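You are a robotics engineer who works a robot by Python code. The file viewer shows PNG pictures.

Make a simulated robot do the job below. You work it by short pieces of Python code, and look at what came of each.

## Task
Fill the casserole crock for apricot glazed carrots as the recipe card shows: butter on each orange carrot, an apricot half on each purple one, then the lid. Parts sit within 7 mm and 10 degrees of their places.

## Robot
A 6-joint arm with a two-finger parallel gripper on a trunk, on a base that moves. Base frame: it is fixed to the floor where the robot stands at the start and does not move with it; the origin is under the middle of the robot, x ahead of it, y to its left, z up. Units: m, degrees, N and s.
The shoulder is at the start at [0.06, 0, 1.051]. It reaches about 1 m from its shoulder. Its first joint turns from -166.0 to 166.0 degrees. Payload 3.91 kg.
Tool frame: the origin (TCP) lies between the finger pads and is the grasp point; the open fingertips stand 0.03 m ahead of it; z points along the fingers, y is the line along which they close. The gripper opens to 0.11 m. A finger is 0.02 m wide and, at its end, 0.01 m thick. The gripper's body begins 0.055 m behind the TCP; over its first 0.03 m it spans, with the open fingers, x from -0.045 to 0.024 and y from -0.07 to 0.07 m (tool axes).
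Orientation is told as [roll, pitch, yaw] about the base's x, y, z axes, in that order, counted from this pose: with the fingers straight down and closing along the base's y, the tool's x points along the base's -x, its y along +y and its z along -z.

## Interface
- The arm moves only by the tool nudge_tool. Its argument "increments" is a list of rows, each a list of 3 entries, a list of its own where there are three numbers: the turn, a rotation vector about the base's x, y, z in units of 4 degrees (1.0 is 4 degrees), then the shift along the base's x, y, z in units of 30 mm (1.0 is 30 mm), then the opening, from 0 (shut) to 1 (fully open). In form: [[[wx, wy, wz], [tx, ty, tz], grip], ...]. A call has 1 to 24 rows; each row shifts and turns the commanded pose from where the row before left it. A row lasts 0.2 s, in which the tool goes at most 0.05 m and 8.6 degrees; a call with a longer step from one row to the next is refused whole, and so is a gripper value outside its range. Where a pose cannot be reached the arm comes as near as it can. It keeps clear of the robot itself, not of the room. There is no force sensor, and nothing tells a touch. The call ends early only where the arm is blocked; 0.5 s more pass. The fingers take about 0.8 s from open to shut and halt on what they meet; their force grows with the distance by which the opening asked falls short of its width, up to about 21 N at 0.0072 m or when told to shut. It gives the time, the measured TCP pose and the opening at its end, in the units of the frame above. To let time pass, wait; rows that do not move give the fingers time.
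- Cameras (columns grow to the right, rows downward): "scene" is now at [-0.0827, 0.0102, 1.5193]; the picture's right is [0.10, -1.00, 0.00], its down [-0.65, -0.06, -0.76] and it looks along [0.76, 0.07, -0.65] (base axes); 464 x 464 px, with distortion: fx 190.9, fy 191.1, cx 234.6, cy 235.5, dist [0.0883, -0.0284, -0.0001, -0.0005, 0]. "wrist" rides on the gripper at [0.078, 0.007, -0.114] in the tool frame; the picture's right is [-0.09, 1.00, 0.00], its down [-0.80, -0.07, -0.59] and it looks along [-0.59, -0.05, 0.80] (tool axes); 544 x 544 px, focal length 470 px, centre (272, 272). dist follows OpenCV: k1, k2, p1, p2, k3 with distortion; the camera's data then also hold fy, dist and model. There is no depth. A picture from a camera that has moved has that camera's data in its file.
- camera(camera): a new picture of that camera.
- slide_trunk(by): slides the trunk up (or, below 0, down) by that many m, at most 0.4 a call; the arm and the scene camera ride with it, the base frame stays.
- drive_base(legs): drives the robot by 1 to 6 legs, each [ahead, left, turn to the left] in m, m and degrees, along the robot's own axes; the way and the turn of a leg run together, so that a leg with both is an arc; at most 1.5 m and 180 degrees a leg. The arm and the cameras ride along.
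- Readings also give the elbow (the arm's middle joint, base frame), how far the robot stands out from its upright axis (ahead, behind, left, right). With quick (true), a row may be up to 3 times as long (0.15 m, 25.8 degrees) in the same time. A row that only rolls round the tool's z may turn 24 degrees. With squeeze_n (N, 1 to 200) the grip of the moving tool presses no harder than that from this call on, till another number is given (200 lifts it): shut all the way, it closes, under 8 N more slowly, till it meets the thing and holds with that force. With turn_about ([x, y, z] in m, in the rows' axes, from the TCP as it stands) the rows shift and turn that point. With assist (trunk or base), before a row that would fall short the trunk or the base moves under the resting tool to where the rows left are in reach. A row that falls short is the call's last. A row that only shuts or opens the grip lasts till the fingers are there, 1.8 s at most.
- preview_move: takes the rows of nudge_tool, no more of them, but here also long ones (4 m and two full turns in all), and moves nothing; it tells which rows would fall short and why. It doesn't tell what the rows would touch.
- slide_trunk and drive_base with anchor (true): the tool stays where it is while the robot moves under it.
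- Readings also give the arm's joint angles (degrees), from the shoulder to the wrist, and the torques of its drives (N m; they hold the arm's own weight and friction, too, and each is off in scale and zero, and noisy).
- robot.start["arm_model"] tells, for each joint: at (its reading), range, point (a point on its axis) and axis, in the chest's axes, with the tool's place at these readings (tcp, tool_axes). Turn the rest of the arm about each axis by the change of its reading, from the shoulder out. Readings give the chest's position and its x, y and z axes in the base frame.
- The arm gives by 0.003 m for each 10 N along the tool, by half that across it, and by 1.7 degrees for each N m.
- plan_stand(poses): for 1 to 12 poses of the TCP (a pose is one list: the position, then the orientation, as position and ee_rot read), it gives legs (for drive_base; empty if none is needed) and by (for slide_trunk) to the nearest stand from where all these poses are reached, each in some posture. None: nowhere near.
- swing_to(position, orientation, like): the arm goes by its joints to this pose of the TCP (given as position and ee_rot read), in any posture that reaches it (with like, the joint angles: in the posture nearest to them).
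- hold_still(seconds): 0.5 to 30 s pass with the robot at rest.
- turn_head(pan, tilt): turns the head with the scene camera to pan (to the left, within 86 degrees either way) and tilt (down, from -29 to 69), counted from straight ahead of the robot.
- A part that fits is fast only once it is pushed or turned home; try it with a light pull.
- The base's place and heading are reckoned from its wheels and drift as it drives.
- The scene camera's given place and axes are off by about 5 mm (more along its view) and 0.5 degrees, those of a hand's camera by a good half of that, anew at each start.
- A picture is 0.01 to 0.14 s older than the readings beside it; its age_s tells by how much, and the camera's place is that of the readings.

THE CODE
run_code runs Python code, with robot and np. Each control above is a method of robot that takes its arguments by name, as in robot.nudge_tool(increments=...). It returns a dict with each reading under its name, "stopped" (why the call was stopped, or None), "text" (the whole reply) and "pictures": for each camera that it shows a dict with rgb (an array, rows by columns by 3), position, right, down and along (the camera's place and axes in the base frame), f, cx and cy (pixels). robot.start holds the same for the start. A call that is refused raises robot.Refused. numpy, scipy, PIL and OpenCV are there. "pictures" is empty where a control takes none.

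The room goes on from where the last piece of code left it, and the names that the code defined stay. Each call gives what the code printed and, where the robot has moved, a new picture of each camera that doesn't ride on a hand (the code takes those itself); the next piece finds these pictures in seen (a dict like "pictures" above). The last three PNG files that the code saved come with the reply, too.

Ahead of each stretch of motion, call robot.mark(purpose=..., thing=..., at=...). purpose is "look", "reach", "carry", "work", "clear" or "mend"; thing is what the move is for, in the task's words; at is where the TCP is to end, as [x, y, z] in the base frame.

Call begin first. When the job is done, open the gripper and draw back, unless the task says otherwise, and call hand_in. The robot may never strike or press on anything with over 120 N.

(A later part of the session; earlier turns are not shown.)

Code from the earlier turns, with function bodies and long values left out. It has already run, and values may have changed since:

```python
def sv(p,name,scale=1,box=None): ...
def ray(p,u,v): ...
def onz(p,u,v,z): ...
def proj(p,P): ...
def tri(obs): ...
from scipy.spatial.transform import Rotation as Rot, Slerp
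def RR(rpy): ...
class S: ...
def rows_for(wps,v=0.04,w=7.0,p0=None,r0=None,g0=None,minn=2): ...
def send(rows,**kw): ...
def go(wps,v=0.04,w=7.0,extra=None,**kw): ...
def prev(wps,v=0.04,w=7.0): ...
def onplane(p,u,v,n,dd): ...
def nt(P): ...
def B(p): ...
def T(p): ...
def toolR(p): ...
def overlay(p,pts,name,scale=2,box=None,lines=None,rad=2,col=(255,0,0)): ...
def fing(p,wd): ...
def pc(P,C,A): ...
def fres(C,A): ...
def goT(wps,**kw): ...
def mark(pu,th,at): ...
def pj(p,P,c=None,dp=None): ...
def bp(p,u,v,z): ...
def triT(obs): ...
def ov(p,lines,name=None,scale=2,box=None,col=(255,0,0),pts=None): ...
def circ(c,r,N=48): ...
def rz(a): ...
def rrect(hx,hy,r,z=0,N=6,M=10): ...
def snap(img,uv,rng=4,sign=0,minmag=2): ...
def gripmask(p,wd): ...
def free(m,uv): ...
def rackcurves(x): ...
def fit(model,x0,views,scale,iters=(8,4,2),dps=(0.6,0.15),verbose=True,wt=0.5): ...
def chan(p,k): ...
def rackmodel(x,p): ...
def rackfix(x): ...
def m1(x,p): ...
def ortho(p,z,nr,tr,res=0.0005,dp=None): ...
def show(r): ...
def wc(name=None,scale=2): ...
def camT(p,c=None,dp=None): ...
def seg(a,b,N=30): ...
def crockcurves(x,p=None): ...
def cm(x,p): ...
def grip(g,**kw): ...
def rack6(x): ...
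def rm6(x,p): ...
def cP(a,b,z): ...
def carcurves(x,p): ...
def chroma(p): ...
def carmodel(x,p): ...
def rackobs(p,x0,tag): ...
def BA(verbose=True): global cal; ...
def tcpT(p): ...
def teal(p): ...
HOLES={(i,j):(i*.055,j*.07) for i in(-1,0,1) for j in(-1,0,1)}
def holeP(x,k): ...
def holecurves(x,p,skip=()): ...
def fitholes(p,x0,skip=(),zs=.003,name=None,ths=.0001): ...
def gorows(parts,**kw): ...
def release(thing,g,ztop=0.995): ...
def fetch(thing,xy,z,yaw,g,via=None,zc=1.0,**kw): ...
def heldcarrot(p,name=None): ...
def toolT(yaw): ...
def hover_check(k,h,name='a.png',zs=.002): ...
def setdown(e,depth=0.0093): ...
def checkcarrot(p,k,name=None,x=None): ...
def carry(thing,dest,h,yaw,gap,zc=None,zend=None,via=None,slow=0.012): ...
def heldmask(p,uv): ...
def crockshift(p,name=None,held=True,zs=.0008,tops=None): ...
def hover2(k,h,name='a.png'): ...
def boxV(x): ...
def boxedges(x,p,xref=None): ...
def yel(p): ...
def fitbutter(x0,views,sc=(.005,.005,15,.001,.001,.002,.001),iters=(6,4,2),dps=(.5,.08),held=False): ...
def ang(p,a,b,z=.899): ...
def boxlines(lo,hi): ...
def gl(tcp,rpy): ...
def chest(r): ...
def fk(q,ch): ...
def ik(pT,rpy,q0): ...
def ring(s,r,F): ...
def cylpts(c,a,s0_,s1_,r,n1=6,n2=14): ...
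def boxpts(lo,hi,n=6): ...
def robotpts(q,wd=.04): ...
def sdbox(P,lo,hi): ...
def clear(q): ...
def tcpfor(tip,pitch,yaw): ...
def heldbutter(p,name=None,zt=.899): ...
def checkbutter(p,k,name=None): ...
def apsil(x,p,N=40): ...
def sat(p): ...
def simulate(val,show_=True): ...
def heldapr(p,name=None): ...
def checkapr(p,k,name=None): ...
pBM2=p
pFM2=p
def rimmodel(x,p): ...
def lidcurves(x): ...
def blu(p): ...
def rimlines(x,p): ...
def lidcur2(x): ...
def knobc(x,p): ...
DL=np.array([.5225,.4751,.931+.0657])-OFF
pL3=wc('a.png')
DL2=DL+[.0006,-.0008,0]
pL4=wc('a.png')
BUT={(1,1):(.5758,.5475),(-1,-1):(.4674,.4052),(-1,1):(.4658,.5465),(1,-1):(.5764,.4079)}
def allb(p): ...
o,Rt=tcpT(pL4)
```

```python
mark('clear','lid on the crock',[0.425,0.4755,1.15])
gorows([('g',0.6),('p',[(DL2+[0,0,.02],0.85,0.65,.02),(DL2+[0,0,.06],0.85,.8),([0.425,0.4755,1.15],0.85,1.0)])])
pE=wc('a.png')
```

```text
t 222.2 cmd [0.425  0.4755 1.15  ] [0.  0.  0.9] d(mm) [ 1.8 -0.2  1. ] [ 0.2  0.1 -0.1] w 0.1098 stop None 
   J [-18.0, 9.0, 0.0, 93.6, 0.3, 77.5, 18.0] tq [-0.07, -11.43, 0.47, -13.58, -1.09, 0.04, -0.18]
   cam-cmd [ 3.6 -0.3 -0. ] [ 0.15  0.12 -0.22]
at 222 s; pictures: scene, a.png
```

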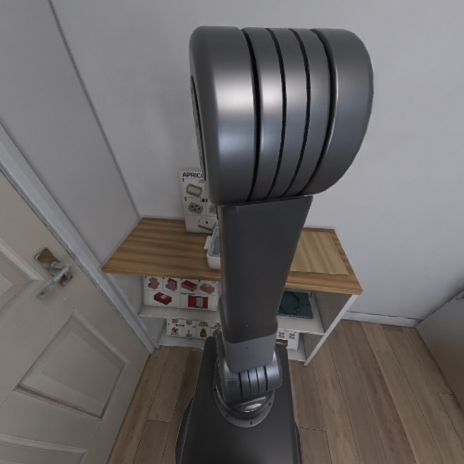

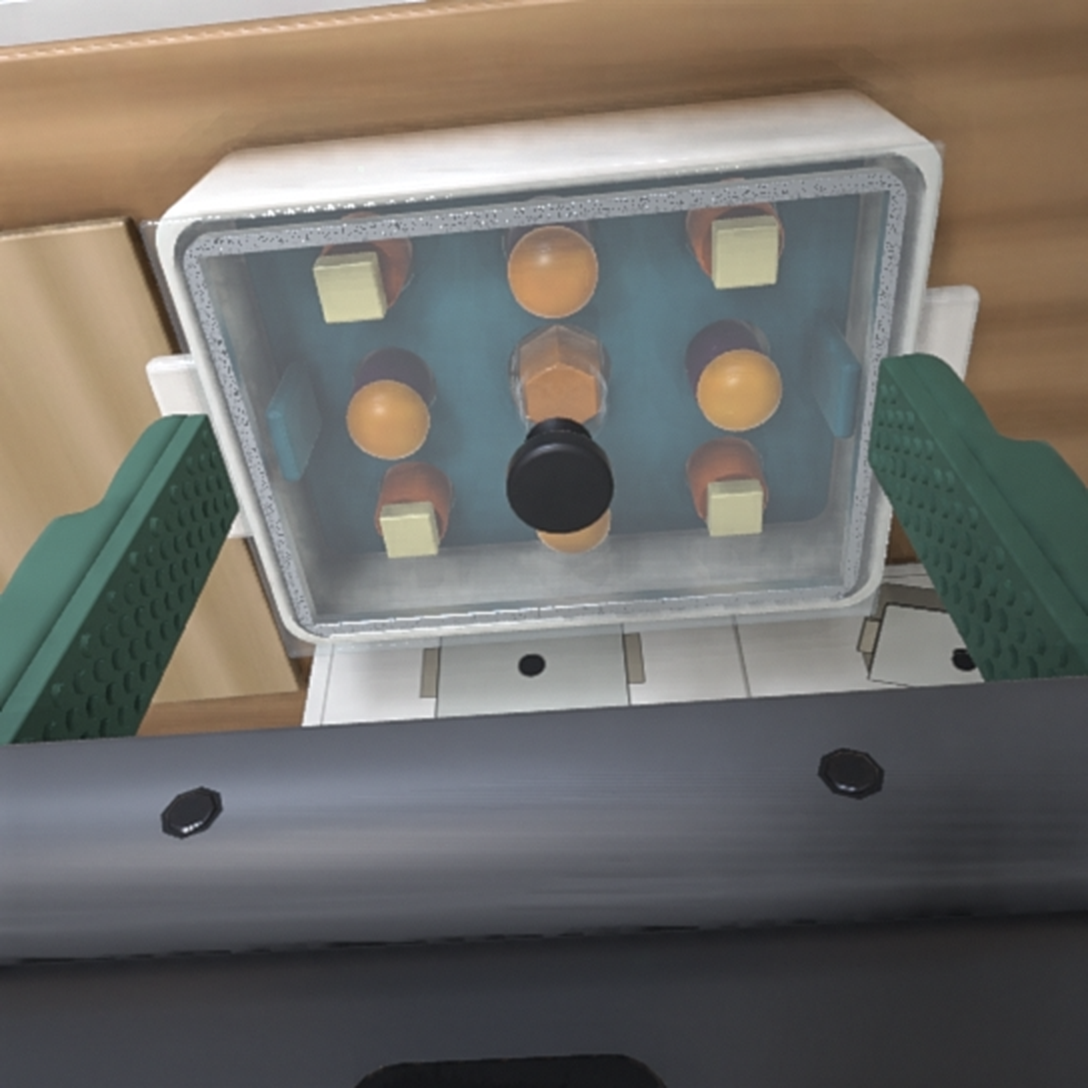

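```python
sh=allb(pE)
def lid6(x):
    Rm=rz(x[3]+90)@Rot.from_euler('xy',x[4:6],degrees=True).as_matrix()
    return [c@Rm.T+x[:3] for c in lidcurves([0,0,0,0,.1181,.0863,.0055])]
x,E=fit(lambda x,p:[(c,blu(p),0,None) for c in lid6(x)],[.5225,.4755,.953,.85,0,0],[pE],[.004,.004,.004,2,2,2],iters=(3,2,2),dps=(.01,.001))
print('lid vs crock mm',((x[:3]-sh-[.5225,.4751,.9518])*1000).round(1),'yaw, tilts',x[3:].round(2))
for k in BUT:
    b,_=fitbutter([*(np.array(BUT[k])+sh[:2]),.9,.0108,.0108,.9334+sh[2],.9232+sh[2]],[pE],sc=(.005,.005,8,.0001,.0001,.0001,.0001),dps=(.01,.001),iters=(3,2));print('  butter',k,((b[:2]-sh[:2]-cP(*HOLES[k],0)[:2])*1000).round(1),b[2].round(1))
for k in[(-1,0),(0,1),(0,-1)]: checkapr(pE,k)
ov(pE,lid6(x),'a.png',3,(60,30,510,350));
```

```text
n 249 med 0.25 x [0.0004, -0.0021, 0.0002] 
  sd [0.0003, 0.0003, 0.0002] 
  dp [[-0.0, 0.0, -0.0, -0.05, -0.05, -0.16]]
   tcp relative to contents [0.4255 0.4775 1.1499] glass underside 1.1044131388689353
n 242 med 0.24 x [0.5232, 0.4743, 0.953, 1.1192, -0.0613, -0.4225] 
  sd [0.0001, 0.0001, 0.0001, 0.0464, 0.0635, 0.1277] 
  dp [[-0.0, 0.0, 0.0, 0.0, 0.0, 0.0]]
lid vs crock mm [0.3 1.3 1. ] yaw, tilts [ 1.12 -0.06 -0.42]
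n 73 med 0.08 x [0.5758, 0.5462, 2.0664, 0.0107, 0.0108, 0.9336, 0.9234] 
  sd [0.0001, 0.0001, 0.6644, 0.0001, 0.0001, 0.0001, 0.0001] 
  dp [[0.0, -0.0, 0.0, 0.0, -0.0, -0.0]]
  butter (1, 1) [-0.6  2.2] 2.1
n 73 med 0.04 x [0.4677, 0.4032, 0.47, 0.0107, 0.0107, 0.9336, 0.9234] 
  sd [0.0001, 0.0001, 0.6985, 0.0001, 0.0001, 0.0001, 0.0001] 
  dp [[0.0, -0.0, 0.0, -0.0, -0.0, -0.0]]
  butter (-1, -1) [-1.1  1. ] 0.5
n 73 med 0.06 x [0.4658, 0.545, 2.6703, 0.0107, 0.0107, 0.9336, 0.9234] 
  sd [0.0001, 0.0001, 0.6312, 0.0001, 0.0001, 0.0001, 0.0001] 
  dp [[0.0, -0.0, 0.0, 0.0, -0.0, -0.0]]
  butter (-1, 1) [-0.7  2.8] 2.7
n 73 med 0.12 x [0.5763, 0.4075, -0.9542, 0.0107, 0.0108, 0.9336, 0.9234] 
  sd [0.0001, 0.0001, 0.7145, 0.0001, 0.0001, 0.0001, 0.0001] 
  dp [[0.0, -0.0, 0.0, -0.0, -0.0, -0.0]]
  butter (1, -1) [-2.5  3.4] -1.0
(-1, 0) [0.468  0.4767 0.9278 0.0166 0.0118] off mm [1.5 0.8]
(0, 1) [0.5209 0.5459 0.9278 0.0165 0.0118] off mm [ 0.1 -0.6]
(0, -1) [0.5231 0.4071 0.9278 0.0165 0.0118] off mm [0.9 0.6]
at 222 s; pictures: a.png
```

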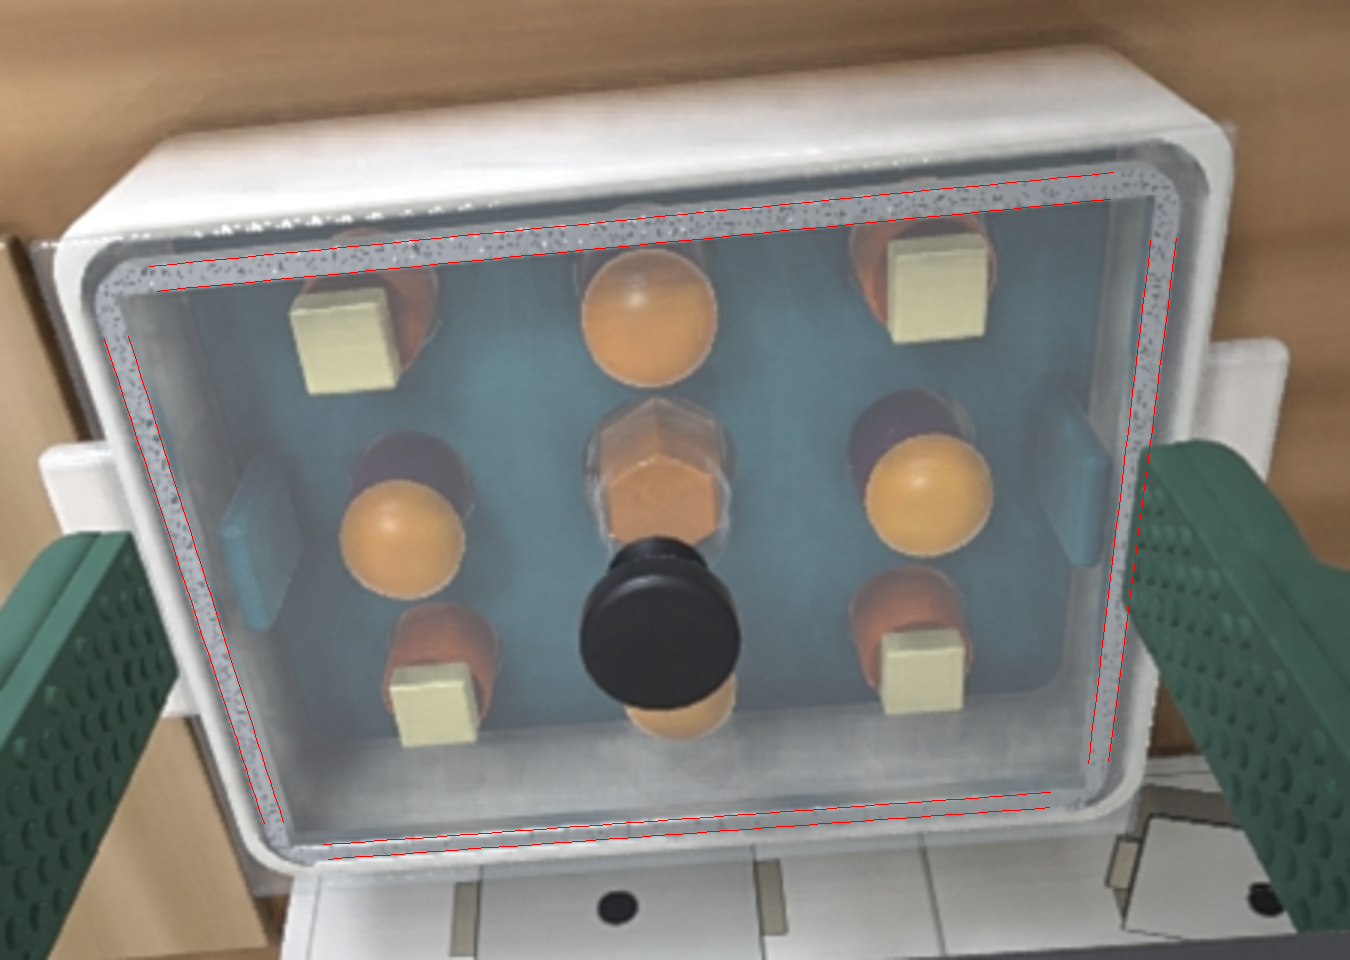

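Request:
hand_in()

```text
Handed in.
```

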